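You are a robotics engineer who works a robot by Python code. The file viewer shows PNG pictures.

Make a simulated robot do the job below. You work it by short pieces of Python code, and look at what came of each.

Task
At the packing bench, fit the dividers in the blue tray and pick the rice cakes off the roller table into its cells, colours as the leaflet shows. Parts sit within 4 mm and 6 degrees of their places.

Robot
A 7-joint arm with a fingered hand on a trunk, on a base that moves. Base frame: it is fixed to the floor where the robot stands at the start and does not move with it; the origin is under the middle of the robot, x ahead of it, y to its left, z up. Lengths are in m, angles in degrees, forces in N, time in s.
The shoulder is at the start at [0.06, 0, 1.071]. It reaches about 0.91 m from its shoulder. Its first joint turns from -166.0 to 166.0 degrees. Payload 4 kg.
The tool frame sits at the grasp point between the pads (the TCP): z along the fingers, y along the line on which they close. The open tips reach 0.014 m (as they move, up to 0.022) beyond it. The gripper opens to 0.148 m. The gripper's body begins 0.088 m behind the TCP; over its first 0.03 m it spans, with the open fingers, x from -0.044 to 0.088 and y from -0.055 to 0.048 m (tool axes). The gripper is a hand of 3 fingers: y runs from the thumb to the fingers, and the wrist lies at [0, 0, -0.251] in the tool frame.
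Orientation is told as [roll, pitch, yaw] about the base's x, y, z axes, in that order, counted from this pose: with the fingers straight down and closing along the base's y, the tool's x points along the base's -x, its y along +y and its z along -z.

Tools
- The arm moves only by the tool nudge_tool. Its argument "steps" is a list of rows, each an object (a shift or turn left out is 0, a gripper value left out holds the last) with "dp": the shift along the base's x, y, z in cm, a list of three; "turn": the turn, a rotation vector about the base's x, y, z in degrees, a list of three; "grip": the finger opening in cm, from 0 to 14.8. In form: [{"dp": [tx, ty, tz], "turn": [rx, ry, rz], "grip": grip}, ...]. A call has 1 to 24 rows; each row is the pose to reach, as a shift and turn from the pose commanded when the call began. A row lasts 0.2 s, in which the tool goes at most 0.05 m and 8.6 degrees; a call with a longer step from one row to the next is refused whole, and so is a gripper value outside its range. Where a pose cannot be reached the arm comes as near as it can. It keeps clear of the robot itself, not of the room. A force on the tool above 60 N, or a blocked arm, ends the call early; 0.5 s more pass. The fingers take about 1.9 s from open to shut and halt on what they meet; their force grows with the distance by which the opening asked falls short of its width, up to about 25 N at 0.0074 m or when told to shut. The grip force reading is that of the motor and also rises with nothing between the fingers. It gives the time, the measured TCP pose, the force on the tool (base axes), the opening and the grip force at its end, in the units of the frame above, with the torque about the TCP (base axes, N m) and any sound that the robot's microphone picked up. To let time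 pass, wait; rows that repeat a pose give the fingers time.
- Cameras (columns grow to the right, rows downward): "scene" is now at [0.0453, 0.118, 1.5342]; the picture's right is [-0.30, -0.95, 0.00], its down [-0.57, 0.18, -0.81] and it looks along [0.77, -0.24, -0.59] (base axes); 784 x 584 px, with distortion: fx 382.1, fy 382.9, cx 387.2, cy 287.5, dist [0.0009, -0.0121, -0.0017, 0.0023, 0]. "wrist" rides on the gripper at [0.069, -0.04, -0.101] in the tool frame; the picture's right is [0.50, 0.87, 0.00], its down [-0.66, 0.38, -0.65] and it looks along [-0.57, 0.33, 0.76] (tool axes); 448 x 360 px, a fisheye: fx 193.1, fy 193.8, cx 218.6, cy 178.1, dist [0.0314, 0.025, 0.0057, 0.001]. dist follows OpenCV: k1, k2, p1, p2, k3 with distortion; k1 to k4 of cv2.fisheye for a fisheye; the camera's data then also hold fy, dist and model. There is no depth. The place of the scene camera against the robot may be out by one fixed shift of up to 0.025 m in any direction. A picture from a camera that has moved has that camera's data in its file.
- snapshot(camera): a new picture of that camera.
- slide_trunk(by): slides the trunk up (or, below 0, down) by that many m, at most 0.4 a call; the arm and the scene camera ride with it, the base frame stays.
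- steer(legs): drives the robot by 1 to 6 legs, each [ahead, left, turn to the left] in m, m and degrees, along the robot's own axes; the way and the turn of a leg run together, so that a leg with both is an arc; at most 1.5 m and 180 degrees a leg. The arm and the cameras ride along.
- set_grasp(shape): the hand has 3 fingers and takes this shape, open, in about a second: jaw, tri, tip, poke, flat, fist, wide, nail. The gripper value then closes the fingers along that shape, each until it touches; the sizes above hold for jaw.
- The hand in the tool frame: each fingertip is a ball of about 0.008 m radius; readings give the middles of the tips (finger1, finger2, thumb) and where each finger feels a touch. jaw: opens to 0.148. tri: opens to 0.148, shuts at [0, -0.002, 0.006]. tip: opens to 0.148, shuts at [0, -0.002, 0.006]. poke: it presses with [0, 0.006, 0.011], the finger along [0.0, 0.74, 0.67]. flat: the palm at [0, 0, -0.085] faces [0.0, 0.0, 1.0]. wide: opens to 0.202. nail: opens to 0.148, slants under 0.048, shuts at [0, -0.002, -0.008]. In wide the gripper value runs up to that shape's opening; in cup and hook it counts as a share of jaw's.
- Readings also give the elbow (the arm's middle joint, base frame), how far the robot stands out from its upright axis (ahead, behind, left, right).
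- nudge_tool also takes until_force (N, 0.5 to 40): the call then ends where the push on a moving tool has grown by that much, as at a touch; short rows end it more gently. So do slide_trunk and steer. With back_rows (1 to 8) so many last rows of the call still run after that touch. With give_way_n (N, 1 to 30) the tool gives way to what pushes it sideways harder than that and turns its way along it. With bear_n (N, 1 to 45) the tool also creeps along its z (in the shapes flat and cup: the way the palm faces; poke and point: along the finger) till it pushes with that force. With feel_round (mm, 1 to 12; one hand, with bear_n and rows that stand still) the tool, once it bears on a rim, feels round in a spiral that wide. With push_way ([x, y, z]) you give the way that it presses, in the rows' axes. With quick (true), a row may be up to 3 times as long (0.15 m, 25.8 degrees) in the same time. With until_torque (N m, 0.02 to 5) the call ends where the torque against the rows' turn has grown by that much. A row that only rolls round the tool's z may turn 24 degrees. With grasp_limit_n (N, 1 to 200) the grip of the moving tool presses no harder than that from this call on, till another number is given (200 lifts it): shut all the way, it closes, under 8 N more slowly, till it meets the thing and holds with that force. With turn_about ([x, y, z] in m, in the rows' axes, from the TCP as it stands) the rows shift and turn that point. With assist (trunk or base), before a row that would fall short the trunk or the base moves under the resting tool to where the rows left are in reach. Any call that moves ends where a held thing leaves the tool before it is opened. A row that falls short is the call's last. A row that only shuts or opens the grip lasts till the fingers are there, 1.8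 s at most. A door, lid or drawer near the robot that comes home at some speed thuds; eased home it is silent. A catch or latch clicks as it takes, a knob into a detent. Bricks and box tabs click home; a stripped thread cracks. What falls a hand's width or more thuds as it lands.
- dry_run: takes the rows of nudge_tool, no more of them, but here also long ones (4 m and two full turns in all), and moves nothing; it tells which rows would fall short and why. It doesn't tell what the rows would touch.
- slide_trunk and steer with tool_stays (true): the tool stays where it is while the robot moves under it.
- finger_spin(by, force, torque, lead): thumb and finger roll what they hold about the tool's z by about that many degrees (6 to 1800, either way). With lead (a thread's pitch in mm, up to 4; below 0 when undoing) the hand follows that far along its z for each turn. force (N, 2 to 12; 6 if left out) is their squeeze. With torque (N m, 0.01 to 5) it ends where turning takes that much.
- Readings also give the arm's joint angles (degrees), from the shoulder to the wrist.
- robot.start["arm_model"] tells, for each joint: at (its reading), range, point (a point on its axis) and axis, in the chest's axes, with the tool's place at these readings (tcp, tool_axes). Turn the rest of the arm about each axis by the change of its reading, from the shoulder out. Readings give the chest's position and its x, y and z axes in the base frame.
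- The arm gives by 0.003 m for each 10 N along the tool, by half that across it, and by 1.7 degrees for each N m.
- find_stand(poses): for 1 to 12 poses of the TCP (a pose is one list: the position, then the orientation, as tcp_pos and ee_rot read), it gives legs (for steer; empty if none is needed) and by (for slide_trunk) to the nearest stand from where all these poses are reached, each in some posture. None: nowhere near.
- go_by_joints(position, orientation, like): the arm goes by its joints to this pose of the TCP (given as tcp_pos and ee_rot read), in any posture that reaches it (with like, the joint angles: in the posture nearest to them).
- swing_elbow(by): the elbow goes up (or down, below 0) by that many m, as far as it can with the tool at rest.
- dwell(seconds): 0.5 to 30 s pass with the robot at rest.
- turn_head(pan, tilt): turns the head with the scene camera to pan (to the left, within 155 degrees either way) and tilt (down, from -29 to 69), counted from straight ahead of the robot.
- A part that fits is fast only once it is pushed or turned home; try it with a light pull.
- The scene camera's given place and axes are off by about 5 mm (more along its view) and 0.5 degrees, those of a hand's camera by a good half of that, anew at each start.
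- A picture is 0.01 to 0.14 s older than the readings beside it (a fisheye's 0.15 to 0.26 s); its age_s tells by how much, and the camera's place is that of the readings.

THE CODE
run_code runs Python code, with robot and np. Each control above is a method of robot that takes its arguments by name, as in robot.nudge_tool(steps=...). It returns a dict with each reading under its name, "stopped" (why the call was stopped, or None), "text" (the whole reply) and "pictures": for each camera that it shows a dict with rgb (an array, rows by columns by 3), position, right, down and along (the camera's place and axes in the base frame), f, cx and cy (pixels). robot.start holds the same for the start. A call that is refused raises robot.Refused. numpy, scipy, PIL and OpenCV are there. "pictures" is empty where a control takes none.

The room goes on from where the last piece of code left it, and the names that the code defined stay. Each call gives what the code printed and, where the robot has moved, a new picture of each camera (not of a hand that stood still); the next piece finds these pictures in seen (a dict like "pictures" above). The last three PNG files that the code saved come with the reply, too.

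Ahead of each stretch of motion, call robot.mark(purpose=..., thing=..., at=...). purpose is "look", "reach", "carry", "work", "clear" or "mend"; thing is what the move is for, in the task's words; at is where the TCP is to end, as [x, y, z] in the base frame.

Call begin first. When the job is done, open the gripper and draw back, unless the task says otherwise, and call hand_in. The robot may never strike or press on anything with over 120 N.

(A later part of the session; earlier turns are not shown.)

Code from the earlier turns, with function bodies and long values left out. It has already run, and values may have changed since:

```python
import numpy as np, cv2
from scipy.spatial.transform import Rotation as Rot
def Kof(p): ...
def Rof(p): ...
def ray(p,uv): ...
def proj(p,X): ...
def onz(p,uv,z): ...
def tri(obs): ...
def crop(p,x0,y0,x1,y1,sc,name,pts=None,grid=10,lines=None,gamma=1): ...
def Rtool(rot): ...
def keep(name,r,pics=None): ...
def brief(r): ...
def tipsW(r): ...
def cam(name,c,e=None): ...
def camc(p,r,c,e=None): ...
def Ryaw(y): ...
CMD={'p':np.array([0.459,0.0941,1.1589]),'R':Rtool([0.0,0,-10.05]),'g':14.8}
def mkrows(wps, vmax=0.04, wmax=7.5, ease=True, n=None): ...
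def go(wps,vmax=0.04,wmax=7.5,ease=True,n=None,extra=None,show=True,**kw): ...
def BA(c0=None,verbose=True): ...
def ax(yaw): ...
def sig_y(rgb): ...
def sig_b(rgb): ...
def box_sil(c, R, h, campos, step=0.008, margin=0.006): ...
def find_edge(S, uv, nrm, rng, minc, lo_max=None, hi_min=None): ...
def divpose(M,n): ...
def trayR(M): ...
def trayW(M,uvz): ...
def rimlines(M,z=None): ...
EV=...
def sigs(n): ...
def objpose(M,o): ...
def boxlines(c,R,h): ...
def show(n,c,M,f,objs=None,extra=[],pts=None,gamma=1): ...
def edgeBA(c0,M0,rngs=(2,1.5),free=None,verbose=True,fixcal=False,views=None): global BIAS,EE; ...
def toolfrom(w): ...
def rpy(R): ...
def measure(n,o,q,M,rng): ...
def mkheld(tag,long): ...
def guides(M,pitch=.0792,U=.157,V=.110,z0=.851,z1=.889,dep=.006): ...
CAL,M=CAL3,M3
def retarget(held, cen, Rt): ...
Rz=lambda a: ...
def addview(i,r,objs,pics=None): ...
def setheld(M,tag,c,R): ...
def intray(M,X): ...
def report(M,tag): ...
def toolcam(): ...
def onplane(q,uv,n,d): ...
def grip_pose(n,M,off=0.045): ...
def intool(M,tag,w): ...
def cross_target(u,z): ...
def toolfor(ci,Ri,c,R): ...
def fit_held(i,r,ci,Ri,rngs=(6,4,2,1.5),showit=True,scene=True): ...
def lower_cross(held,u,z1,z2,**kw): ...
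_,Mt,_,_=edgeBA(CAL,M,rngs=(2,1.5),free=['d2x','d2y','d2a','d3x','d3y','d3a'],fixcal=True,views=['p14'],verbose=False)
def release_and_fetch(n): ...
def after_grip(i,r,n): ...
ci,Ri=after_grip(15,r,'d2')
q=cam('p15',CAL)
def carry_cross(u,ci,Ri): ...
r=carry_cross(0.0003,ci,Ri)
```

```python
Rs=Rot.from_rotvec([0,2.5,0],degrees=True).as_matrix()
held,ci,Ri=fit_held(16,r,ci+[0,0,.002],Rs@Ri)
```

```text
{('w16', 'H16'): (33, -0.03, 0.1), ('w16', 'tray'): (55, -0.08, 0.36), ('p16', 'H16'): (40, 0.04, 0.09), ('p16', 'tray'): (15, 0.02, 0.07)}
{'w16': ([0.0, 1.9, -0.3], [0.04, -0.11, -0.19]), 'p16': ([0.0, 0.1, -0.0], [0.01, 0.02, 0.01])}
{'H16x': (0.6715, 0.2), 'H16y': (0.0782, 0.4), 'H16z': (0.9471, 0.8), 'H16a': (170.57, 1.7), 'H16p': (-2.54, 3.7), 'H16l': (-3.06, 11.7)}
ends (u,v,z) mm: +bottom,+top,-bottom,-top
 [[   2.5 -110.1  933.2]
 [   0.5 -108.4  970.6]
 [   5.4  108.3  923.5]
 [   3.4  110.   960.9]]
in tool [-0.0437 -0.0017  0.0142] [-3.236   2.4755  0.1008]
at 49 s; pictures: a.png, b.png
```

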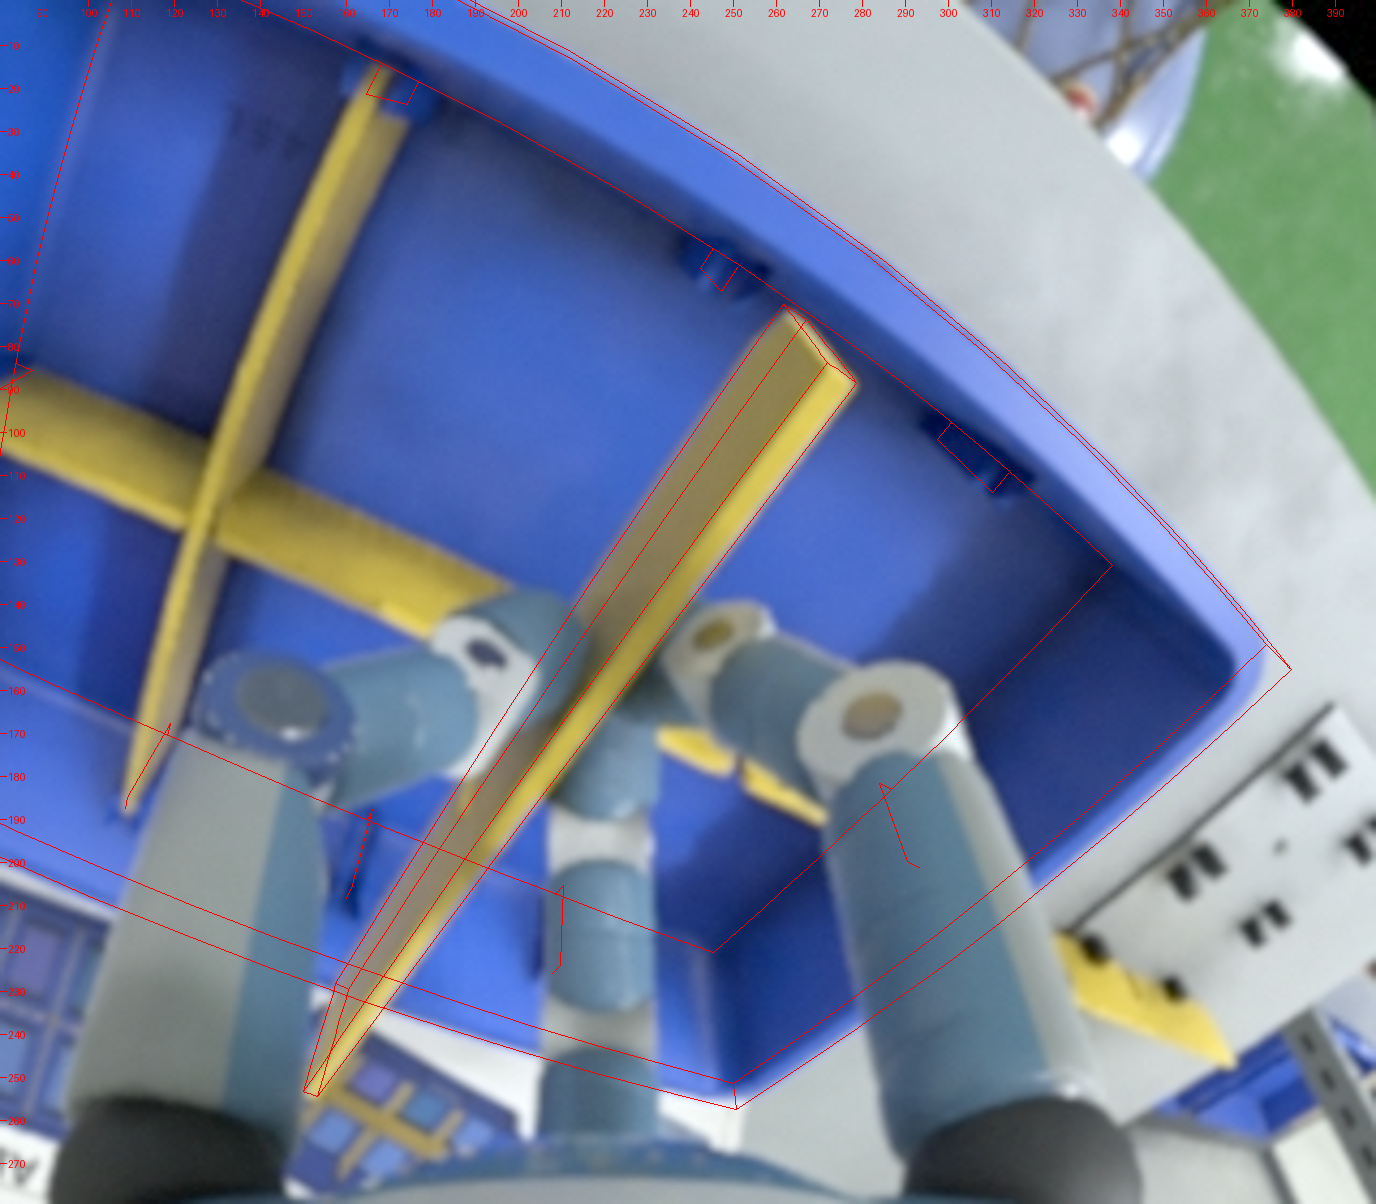

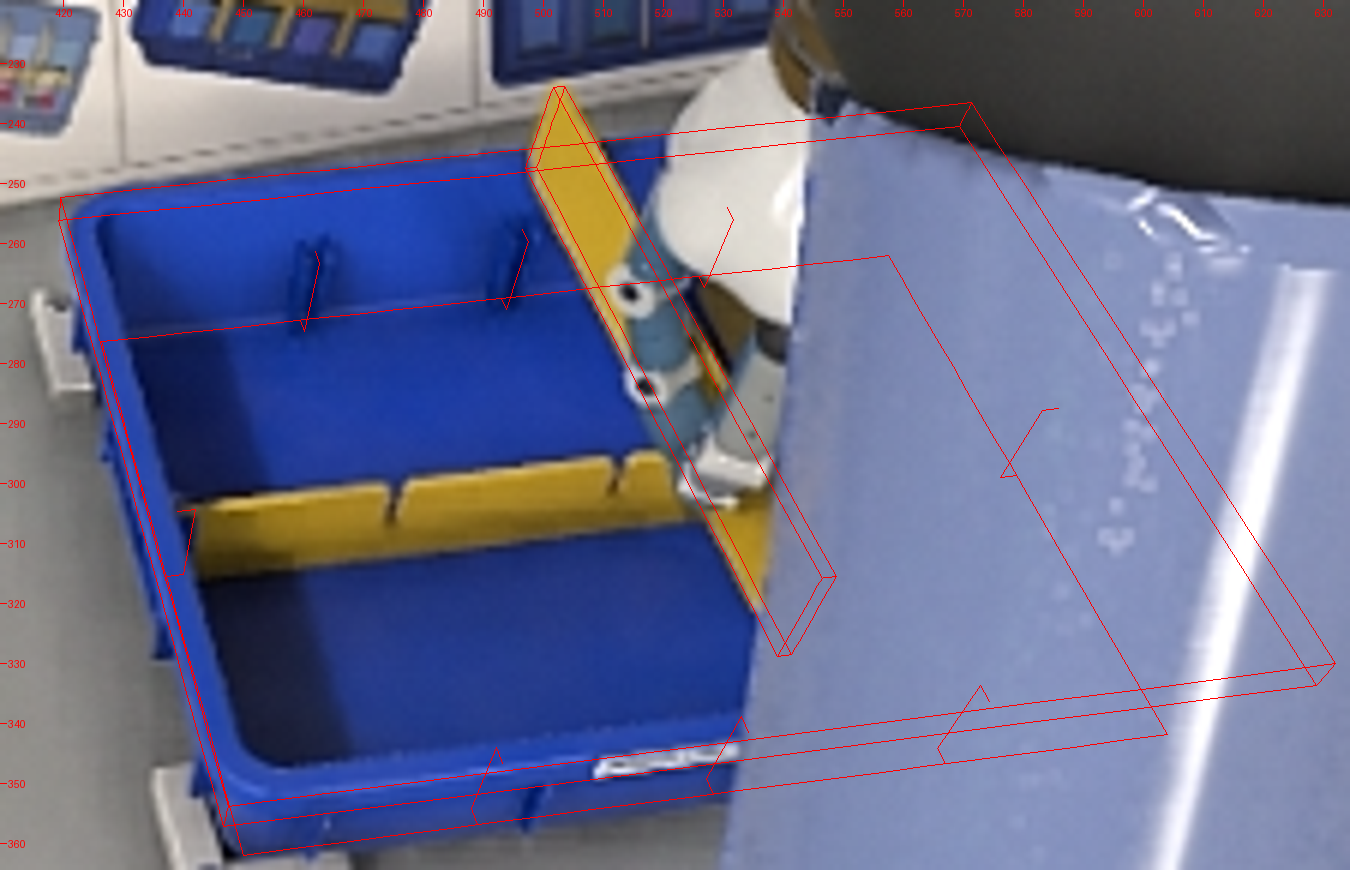

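```python
r=lower_cross(held,0.0003,0.940,0.917,vmax=0.012,wmax=2.6,extra=[{},{}],show=False); print(r['force'],r['stopped'])
```

```text
[0.627  0.0865 0.9299] [ -3.0608  -2.5357 -10.0214]
[0.6, -0.7, -0.6] None
at 51 s; pictures: scene, wrist
```

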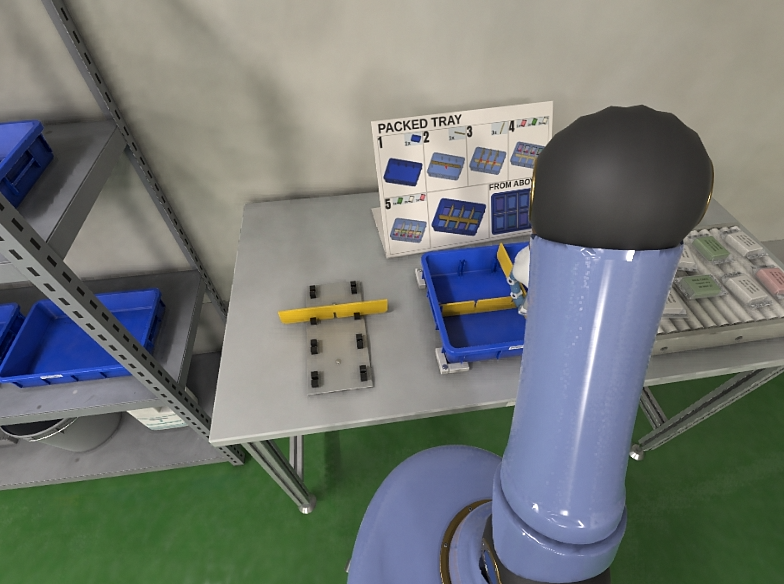

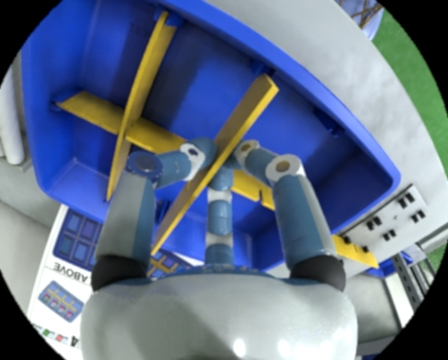

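```python
held,ci,Ri=fit_held(17,r,ci,Ri,rngs=(3,2,1.5))
```

```text
{('w17', 'H17'): (39, 0.01, 0.11), ('w17', 'tray'): (49, -0.02, 0.15), ('p17', 'H17'): (28, -0.02, 0.08), ('p17', 'tray'): (19, 0.02, 0.1)}
{'w17': ([-0.2, 0.4, -0.1], [0.0, 0.0, -0.07]), 'p17': ([-0.0, -0.0, -0.0], [0.01, -0.0, 0.0])}
{'H17x': (0.6719, 0.4), 'H17y': (0.0748, 0.5), 'H17z': (0.9158, 1.4), 'H17a': (170.14, 4.7), 'H17p': (-0.24, 13.7), 'H17l': (0.14, 13.5)}
ends (u,v,z) mm: +bottom,+top,-bottom,-top
 [[  -1.1 -108.4  897.4]
 [  -1.  -108.2  935. ]
 [   0.2  110.2  896.5]
 [   0.3  110.3  934.1]]
in tool [-0.044  -0.003   0.0151] [-3.1762  2.4891 -0.0051]
at 51 s; pictures: a.png, b.png
```

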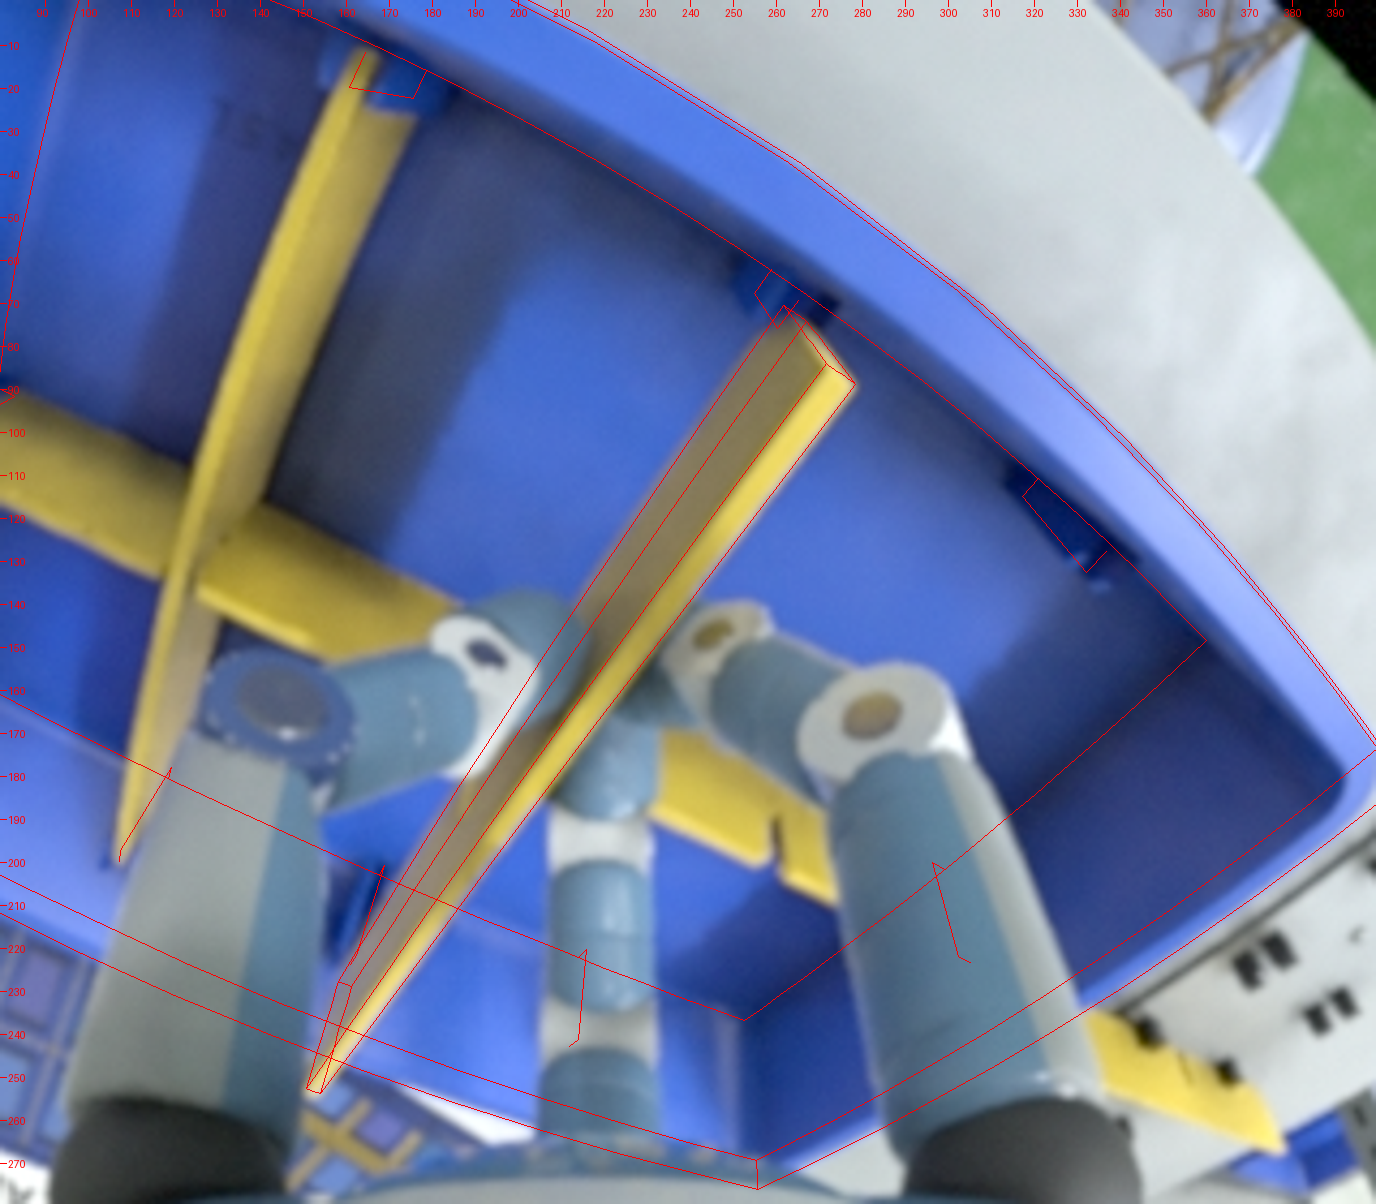

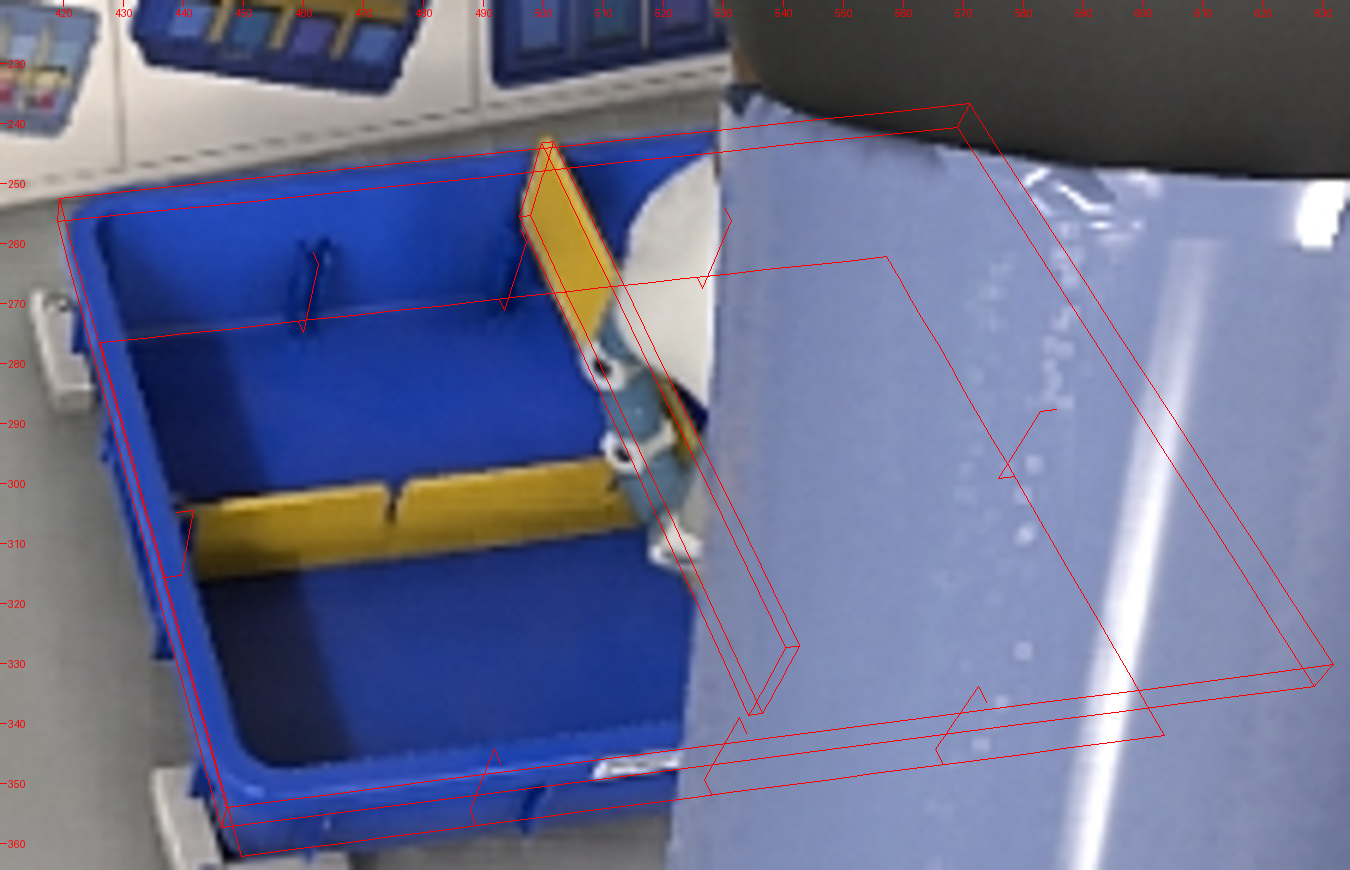

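```python
def go(wps,vmax=0.04,wmax=7.5,ease=True,n=None,extra=None,show=True,**kw):
    rows,p,R,g=mkrows(wps,vmax,wmax,ease,n)
    if extra: rows=rows+[dict(rows[-1],**e) for e in extra]; g=rows[-1].get('grip',g)
    r=robot.nudge_tool(steps=rows,**kw)
    if r['stopped']:
        P=CMD['p']+np.array([[0,0,0]]+[x['dp'] for x in rows])/100; t=np.array(r['tcp_pos']); best=None
        for i in range(len(rows)):
            d=P[i+1]-P[i]; u=np.clip((t-P[i])@d/max(d@d,1e-12),0,1); x=P[i]+u*d
            if best is None or np.linalg.norm(x-t)<best[0]: best=(np.linalg.norm(x-t),x,i)
        CMD.update(p=best[1],R=Rot.from_rotvec(rows[best[2]]['turn'],degrees=True).as_matrix()@CMD['R'],g=g)
    else: CMD.update(p=p,R=R,g=g)
    if show:
        print({k:r[k] for k in('time_s','tcp_pos','ee_rot','force','torque','width','grip_force','fingertips','touch','joint angles','stopped') if k in r})
        print([l for l in r['text'].split('\n') if 'sound' in l.lower() or 'short' in l or 'heard' in l])
        print('cmd',CMD['p'],'err mm',np.round((np.array(r['tcp_pos'])-CMD['p'])*1000,1))
    return r
r=lower_cross(held,0.0003,0.912,0.865,vmax=0.0045,wmax=0.7,ease=False,until_force=4)
```

```text
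[0.6261 0.0876 0.879 ] [ -2.9214  -2.7723 -10.3727]
{'time_s': 54.0, 'tcp_pos': [0.6263, 0.087, 0.8829], 'ee_rot': [-3.0, -2.7, -10.2], 'force': [0.0, 0.5, -0.1], 'torque': [0.03, -0.02, -0.01], 'width': 0.0026, 'grip_force': 20.3, 'fingertips': [[0.005, 0.0037, 0.0055], [-0.0048, 0.0033, 0.0048], [0.0, -0.0103, 0.005]], 'touch': [None, None, [0.0003, -0.0051, 0.0043]], 'joint angles': [1.4, 27.7, -26.1, 115.4, 17.3, 36.9, -127.9], 'stopped': "stopped in row 12: the force on the tool changed by as much as was asked; the commanded pose now lies on the row's line, as far along as the tool got"}
[]
cmd [0.6261 0.0876 0.8829] err mm [ 0.2 -0.6  0. ]
at 54 s; pictures: scene, wrist
```

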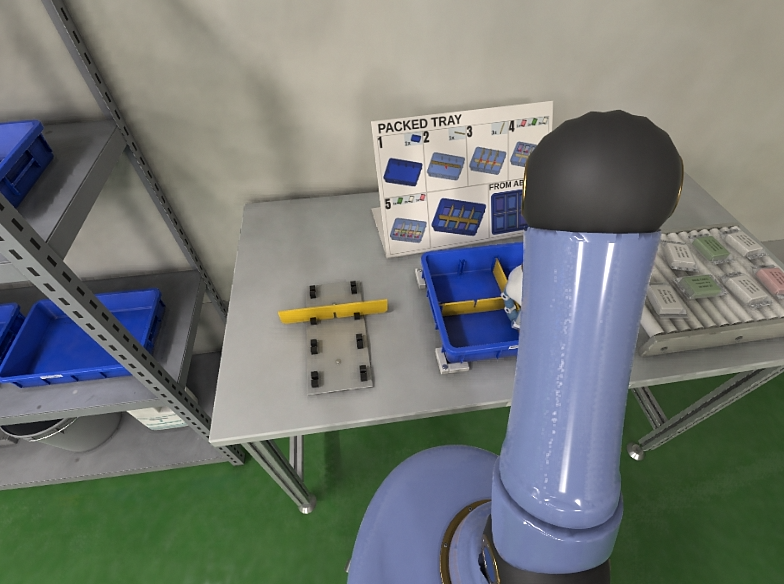

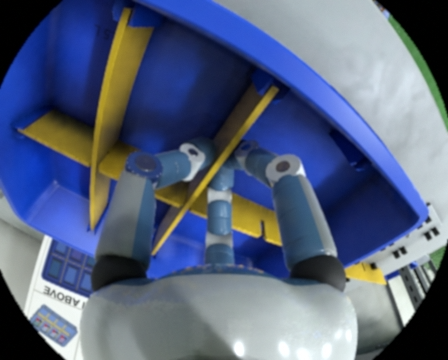

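```python
r=release_and_fetch('d3')
```

```text
open 0.0281 [-0.4, 0.1, 0.0] None
[0.7719, 0.4785, 0.9133] [-0.3, 0.1, -100.2] None [0.773  0.4799 0.    ] -100.1782751778644
{'time_s': 61.8, 'tcp_pos': [0.7733, 0.4787, 0.8861], 'ee_rot': [-0.2, 0.3, -100.1], 'force': [1.8, -0.1, 0.6], 'torque': [0.01, -0.04, -0.01], 'width': 0.0055, 'grip_force': 20.0, 'fingertips': [[0.005, 0.0045, 0.0048], [-0.0055, 0.0039, 0.0049], [0.0002, -0.0111, 0.0047]], 'touch': [None, None, [0.0001, -0.0063, 0.0053]], 'joint angles': [-49.4, 44.6, -33.7, 87.7, 28.2, 56.4, 7.5], 'stopped': None}
[]
cmd [0.773  0.4799 0.8865] err mm [ 0.3 -1.2 -0.4]
at 62 s; pictures: scene, wrist
```

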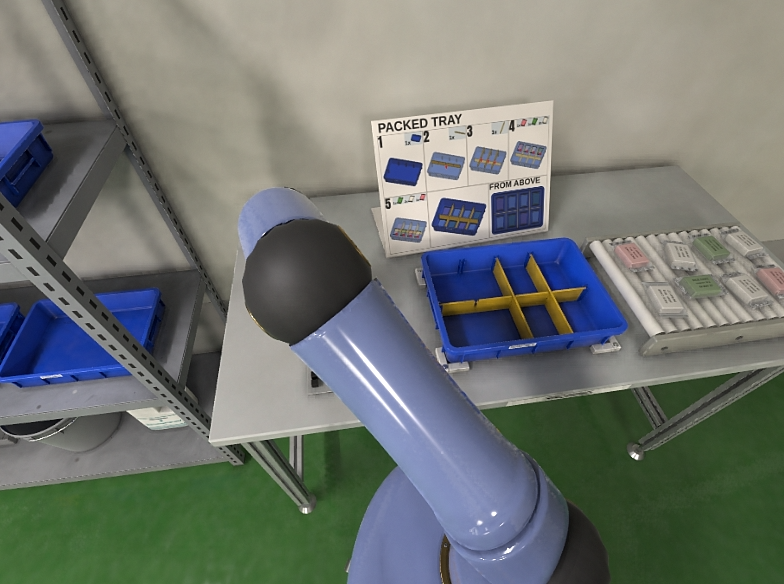

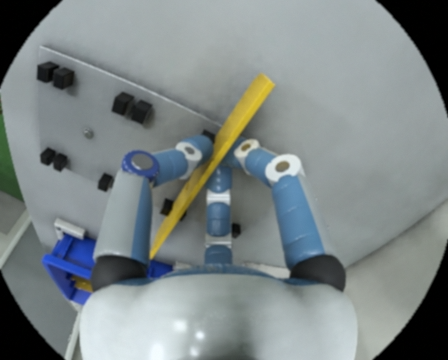

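```python
ci,Ri=after_grip(19,r,'d3')
q=cam('p19',CAL); crop(q,430,235,630,355,7,'a.png',pts=proj(q,trayW(M,[[u,v,z] for u in(.0795,) for v,z in((0,.889),(-.002,.870))])),gamma=.7)
```

```text
{('w19', 'H19'): (70, -0.03, 0.09), ('p19', 'tray'): (51, 0.02, 0.09)}
{'w19': ([0.0, -0.0, -0.0], [-0.0, -0.0, 0.0]), 'p19': ([-0.0, -0.0, -0.0], [-0.01, -0.01, 0.01])}
{'H19x': (0.7615, 0.8), 'H19y': (0.4352, 0.6), 'H19z': (0.8691, 2.0), 'H19a': (79.77, 3.9), 'H19p': (-0.01, 11.3), 'H19l': (-4.24, 7.3), 'tx': (0.6722, 1.4), 'ty': (0.0754, 1.5), 'ta': (79.77, 2.9)}
[-0.045  -0.0041  0.0152] [-4.4203 -0.246   0.047 ]
at 62 s; pictures: a.png
```

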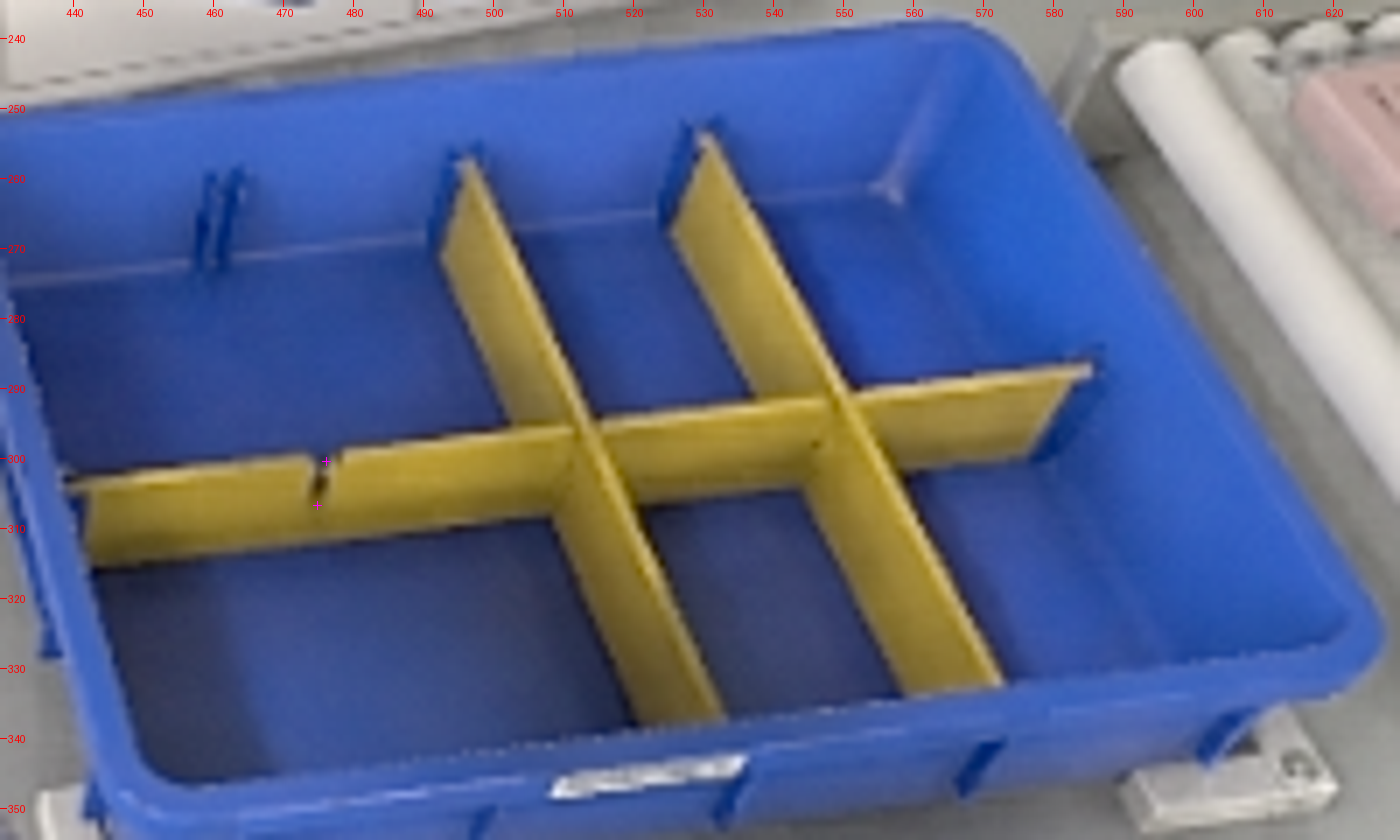

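```python
M.update(tx=0.6719,ty=0.0753,ta=np.radians(79.8))
r=carry_cross(0.0797,ci,Ri)
```

```text
time_s: 65.8
tcp_pos: [0.6419, 0.1684, 0.9622]
ee_rot: [-0.1, 0.4, -10.0]
force: [0.0, 0.0, -0.3]
mean force: [0.09, -0.16, -0.51]
torque: [0.02, -0.01, 0.01]
width: 0.0057
grip_force: 19.8
shape: jaw
fingertips: [[0.005, 0.0045, 0.0048], [-0.0051, 0.0031, 0.0037], [-0.0004, -0.0103, 0.0049]]
touch: [-, -, [-0.0002, -0.0061, 0.0063]]
joint angles: [-12.9, 17.9, -30.3, 112.7, 10.9, 52.6, -112.9]
elbow: [0.4098, 0.3161, 1.382]
joints allow a turn about the tool's z of: [330.0, -70.0]
trunk travel left (down, up): [-0.508, 0.082]
robot x, y, heading: [0.2159, 0.338, -10.1]
stands out: [0.507, 0.347, 0.326, 0.324]
chest position: [0.2138, 0.3382, 1.0728]
chest axes: [[0.9845, -0.1756, 0.0], [0.1756, 0.9845, -0.0001], [0.0, 0.0001, 1.0]]
head pan, tilt: [-8.1, 49.9]
at 66 s; pictures: scene, wrist
```

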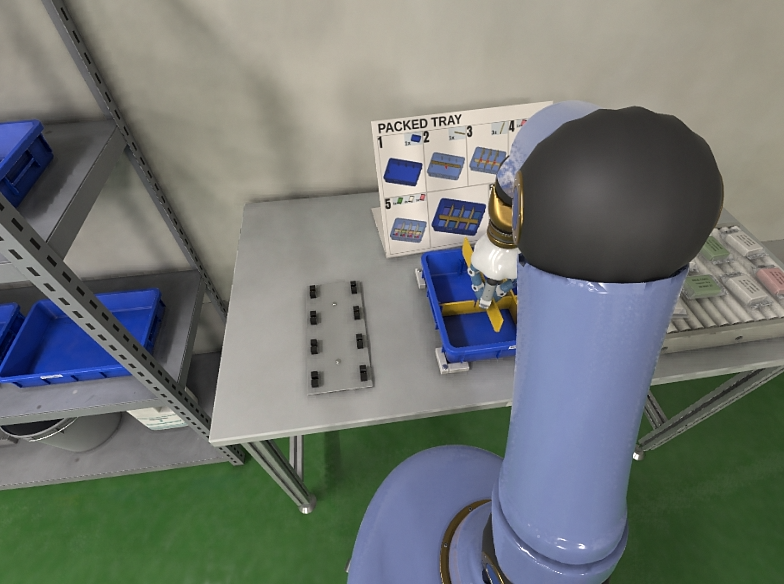

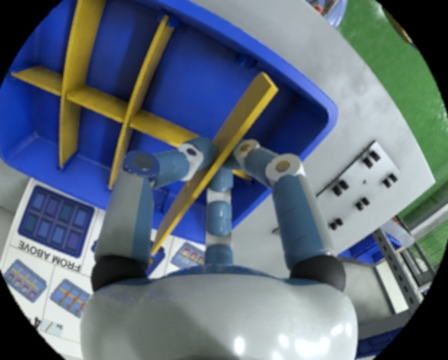

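```python
held,ci,Ri=fit_held(20,r,ci+[0,0,.001],Rs@Ri)
```

```text
{('w20', 'H20'): (39, 0.01, 0.12), ('w20', 'tray'): (36, -0.01, 0.1), ('p20', 'H20'): (40, 0.06, 0.09), ('p20', 'tray'): (7, 0.02, 0.04)}
{'w20': ([0.8, 0.2, -0.0], [0.04, 0.01, -0.04]), 'p20': ([-0.2, -0.0, -0.0], [0.02, -0.01, -0.0])}
{'H20x': (0.6868, 0.2), 'H20y': (0.1564, 0.4), 'H20z': (0.9472, 0.9), 'H20a': (170.2, 1.4), 'H20p': (-3.24, 3.4), 'H20l': (-1.8, 11.0)}
ends (u,v,z) mm: +bottom,+top,-bottom,-top
 [[  82.2 -109.9  934.6]
 [  81.1 -107.7  972.1]
 [  83.8  108.3  922.3]
 [  82.6  110.5  959.7]]
in tool [-0.0449 -0.0037  0.0141] [-1.8747  2.8895 -0.2406]
at 66 s; pictures: a.png, b.png
```

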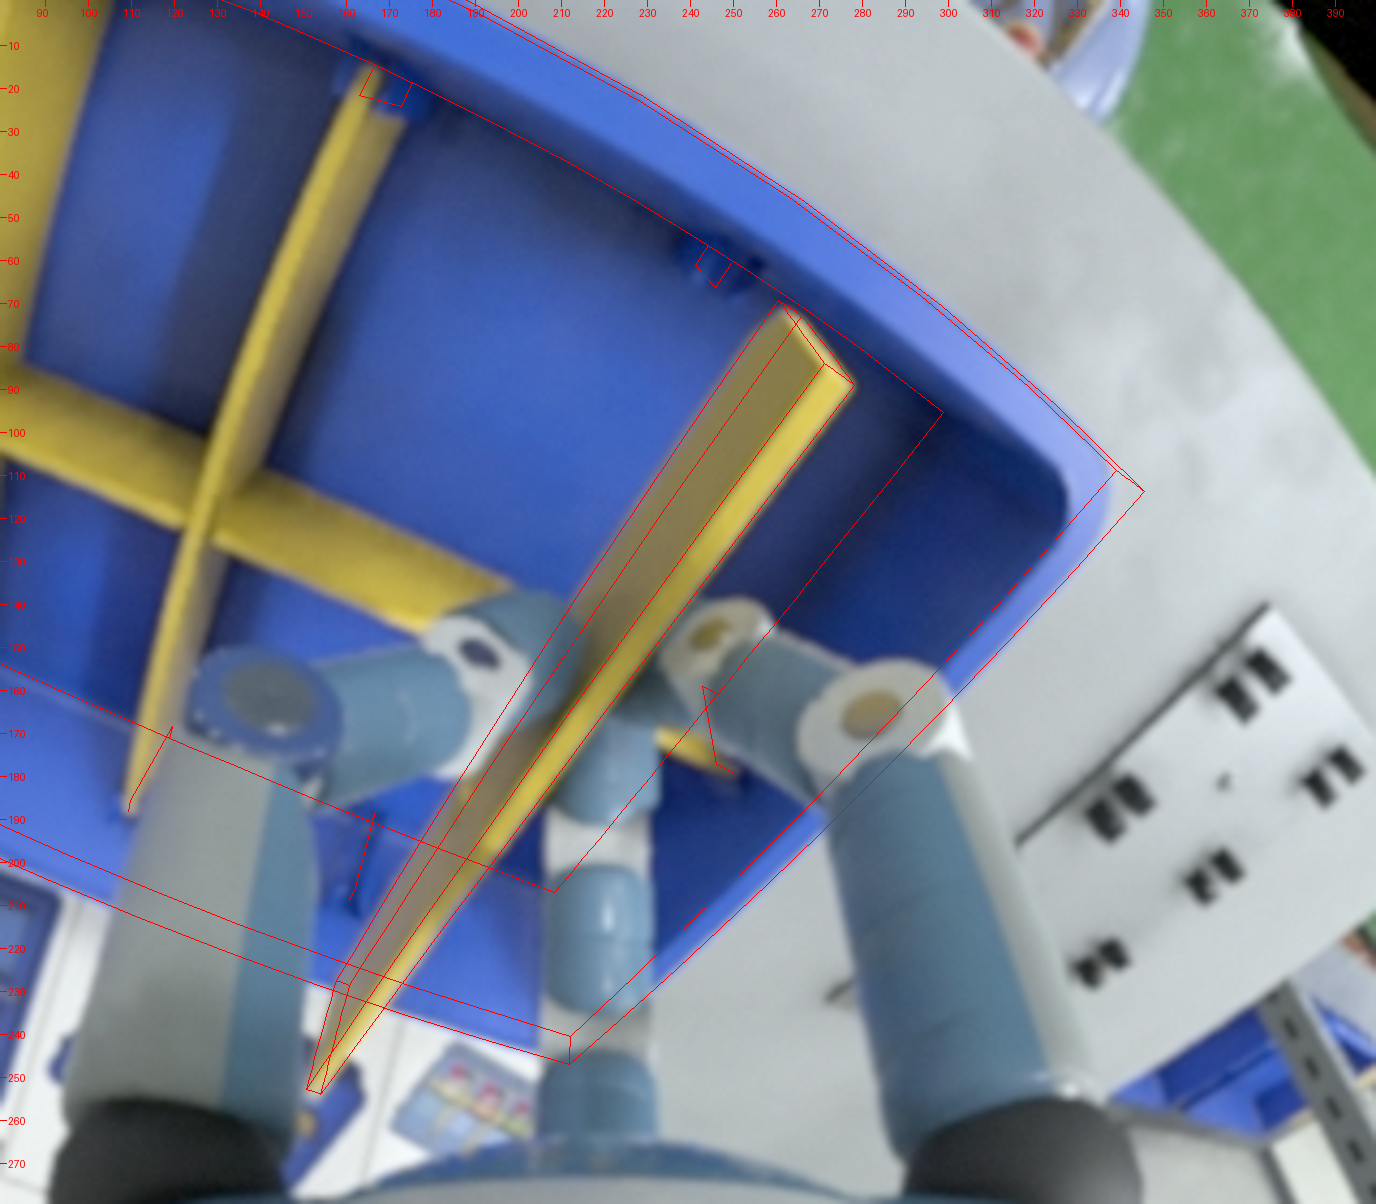

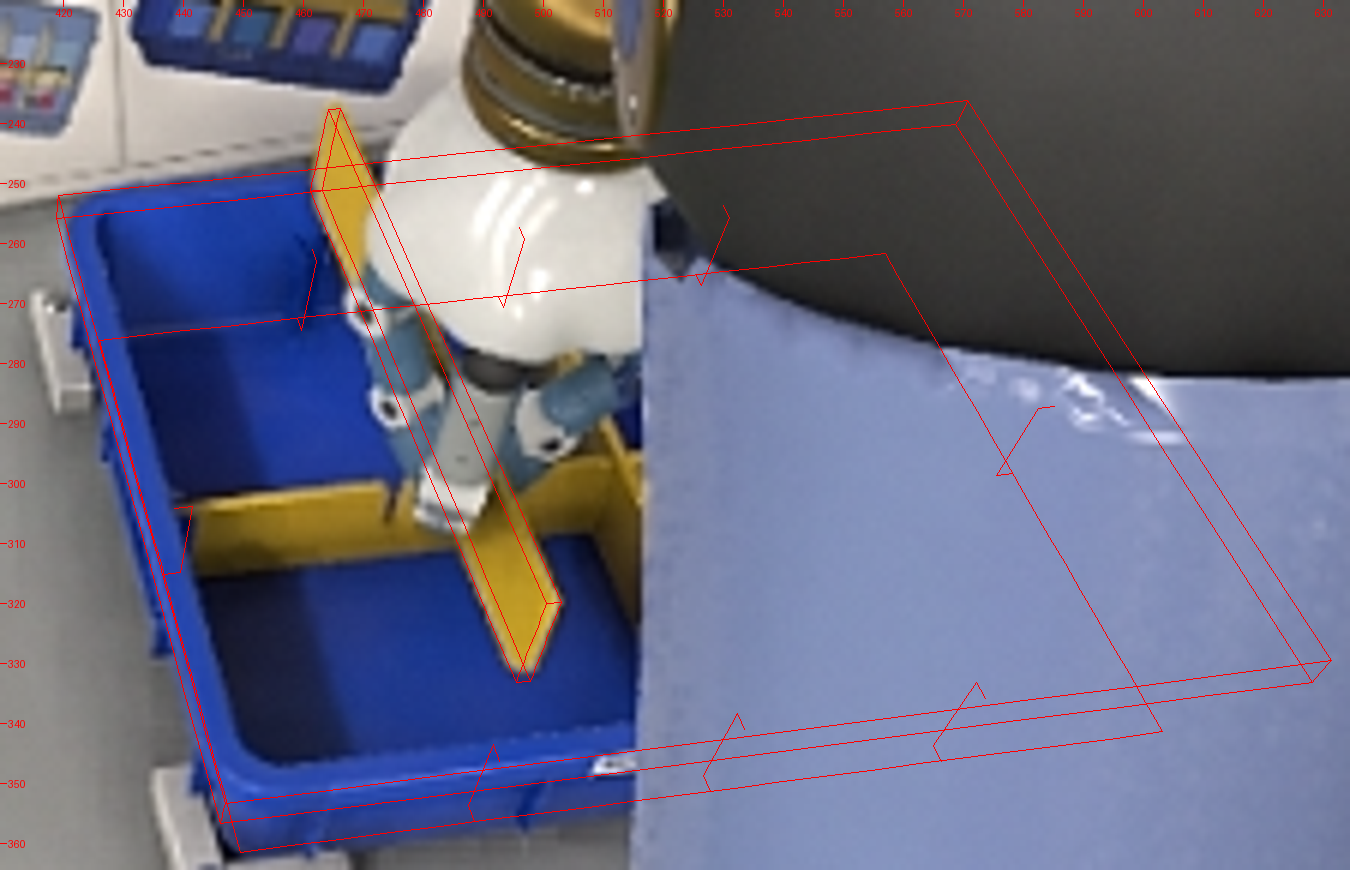

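```python
ca,Rc=cross_target(0.0797,0.938); cb,_=cross_target(0.0797,0.865); sh=trayR(M)[:,1]*-0.0008
pa,R=retarget(held,ca+sh,Rc); pb,_=retarget(held,cb+sh,Rc); print(pb,rpy(R))
r=go([(pa,R),(pb,R)],vmax=0.0045,wmax=1.5,ease=False,until_force=4)
```

```text
[0.6405 0.1652 0.8782] [ -1.7774  -3.2523 -10.4649]
{'time_s': 68.9, 'tcp_pos': [0.6426, 0.1652, 0.9142], 'ee_rot': [-2.1, -3.1, -10.3], 'force': [1.8, -0.3, 1.2], 'torque': [0.0, 0.06, 0.06], 'width': 0.0059, 'grip_force': 20.0, 'fingertips': [[0.0049, 0.0047, 0.0046], [-0.0051, 0.0031, 0.0037], [-0.0004, -0.0103, 0.0049]], 'touch': [None, None, [0.0003, -0.006, 0.0056]], 'joint angles': [-11.5, 20.7, -28.1, 119.2, 13.2, 39.5, -114.4], 'stopped': "stopped in row 13: the force on the tool changed by as much as was asked; the commanded pose now lies on the row's line, as far along as the tool got"}
[]
cmd [0.6405 0.1652 0.9142] err mm [2.1 0.  0. ]
at 69 s; pictures: scene, wrist
```

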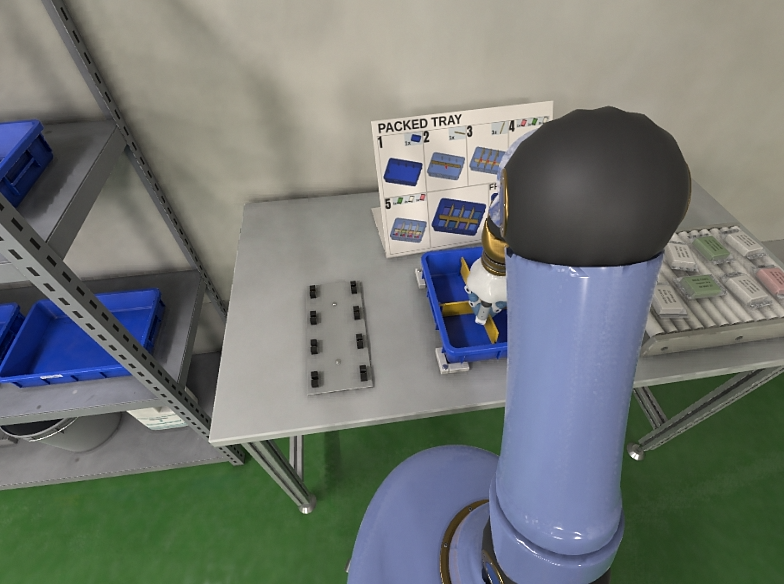

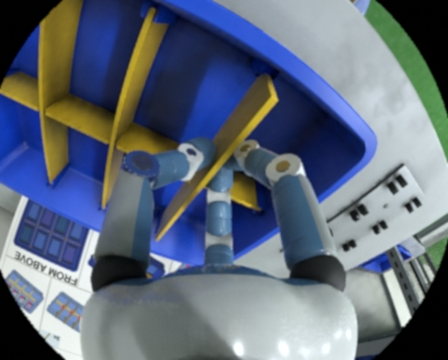

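```python
Rs2=Rot.from_rotvec([0,5,0],degrees=True).as_matrix()
held,ci2,Ri2=fit_held(21,r,Rs2@ci,Rs2@Ri,rngs=(8,6,4,2,1.5))
crop(seen['wrist'],230,40,310,130,11,'c.png',gamma=.5)
```

```text
{('w21', 'H21'): (34, -0.0, 0.1), ('w21', 'tray'): (33, -0.04, 0.1), ('p21', 'H21'): (38, 0.01, 0.1), ('p21', 'tray'): (11, 0.0, 0.08)}
{'w21': ([1.3, -0.6, -0.5], [-0.01, 0.07, -0.02]), 'p21': ([0.1, 0.1, 0.1], [-0.02, 0.04, 0.01])}
{'H21x': (0.6875, 0.3), 'H21y': (0.1531, 0.4), 'H21z': (0.8952, 1.0), 'H21a': (170.16, 1.4), 'H21p': (-7.66, 3.5), 'H21l': (0.69, 11.2)}
ends (u,v,z) mm: +bottom,+top,-bottom,-top
 [[  78.5 -109.2  891.1]
 [  78.9 -104.2  928.3]
 [  79.8  107.4  862. ]
 [  80.3  112.4  899.2]]
in tool [-0.0451 -0.0035  0.0218] [-1.231  10.8482 -0.7886]
at 69 s; pictures: a.png, b.png, c.png
```

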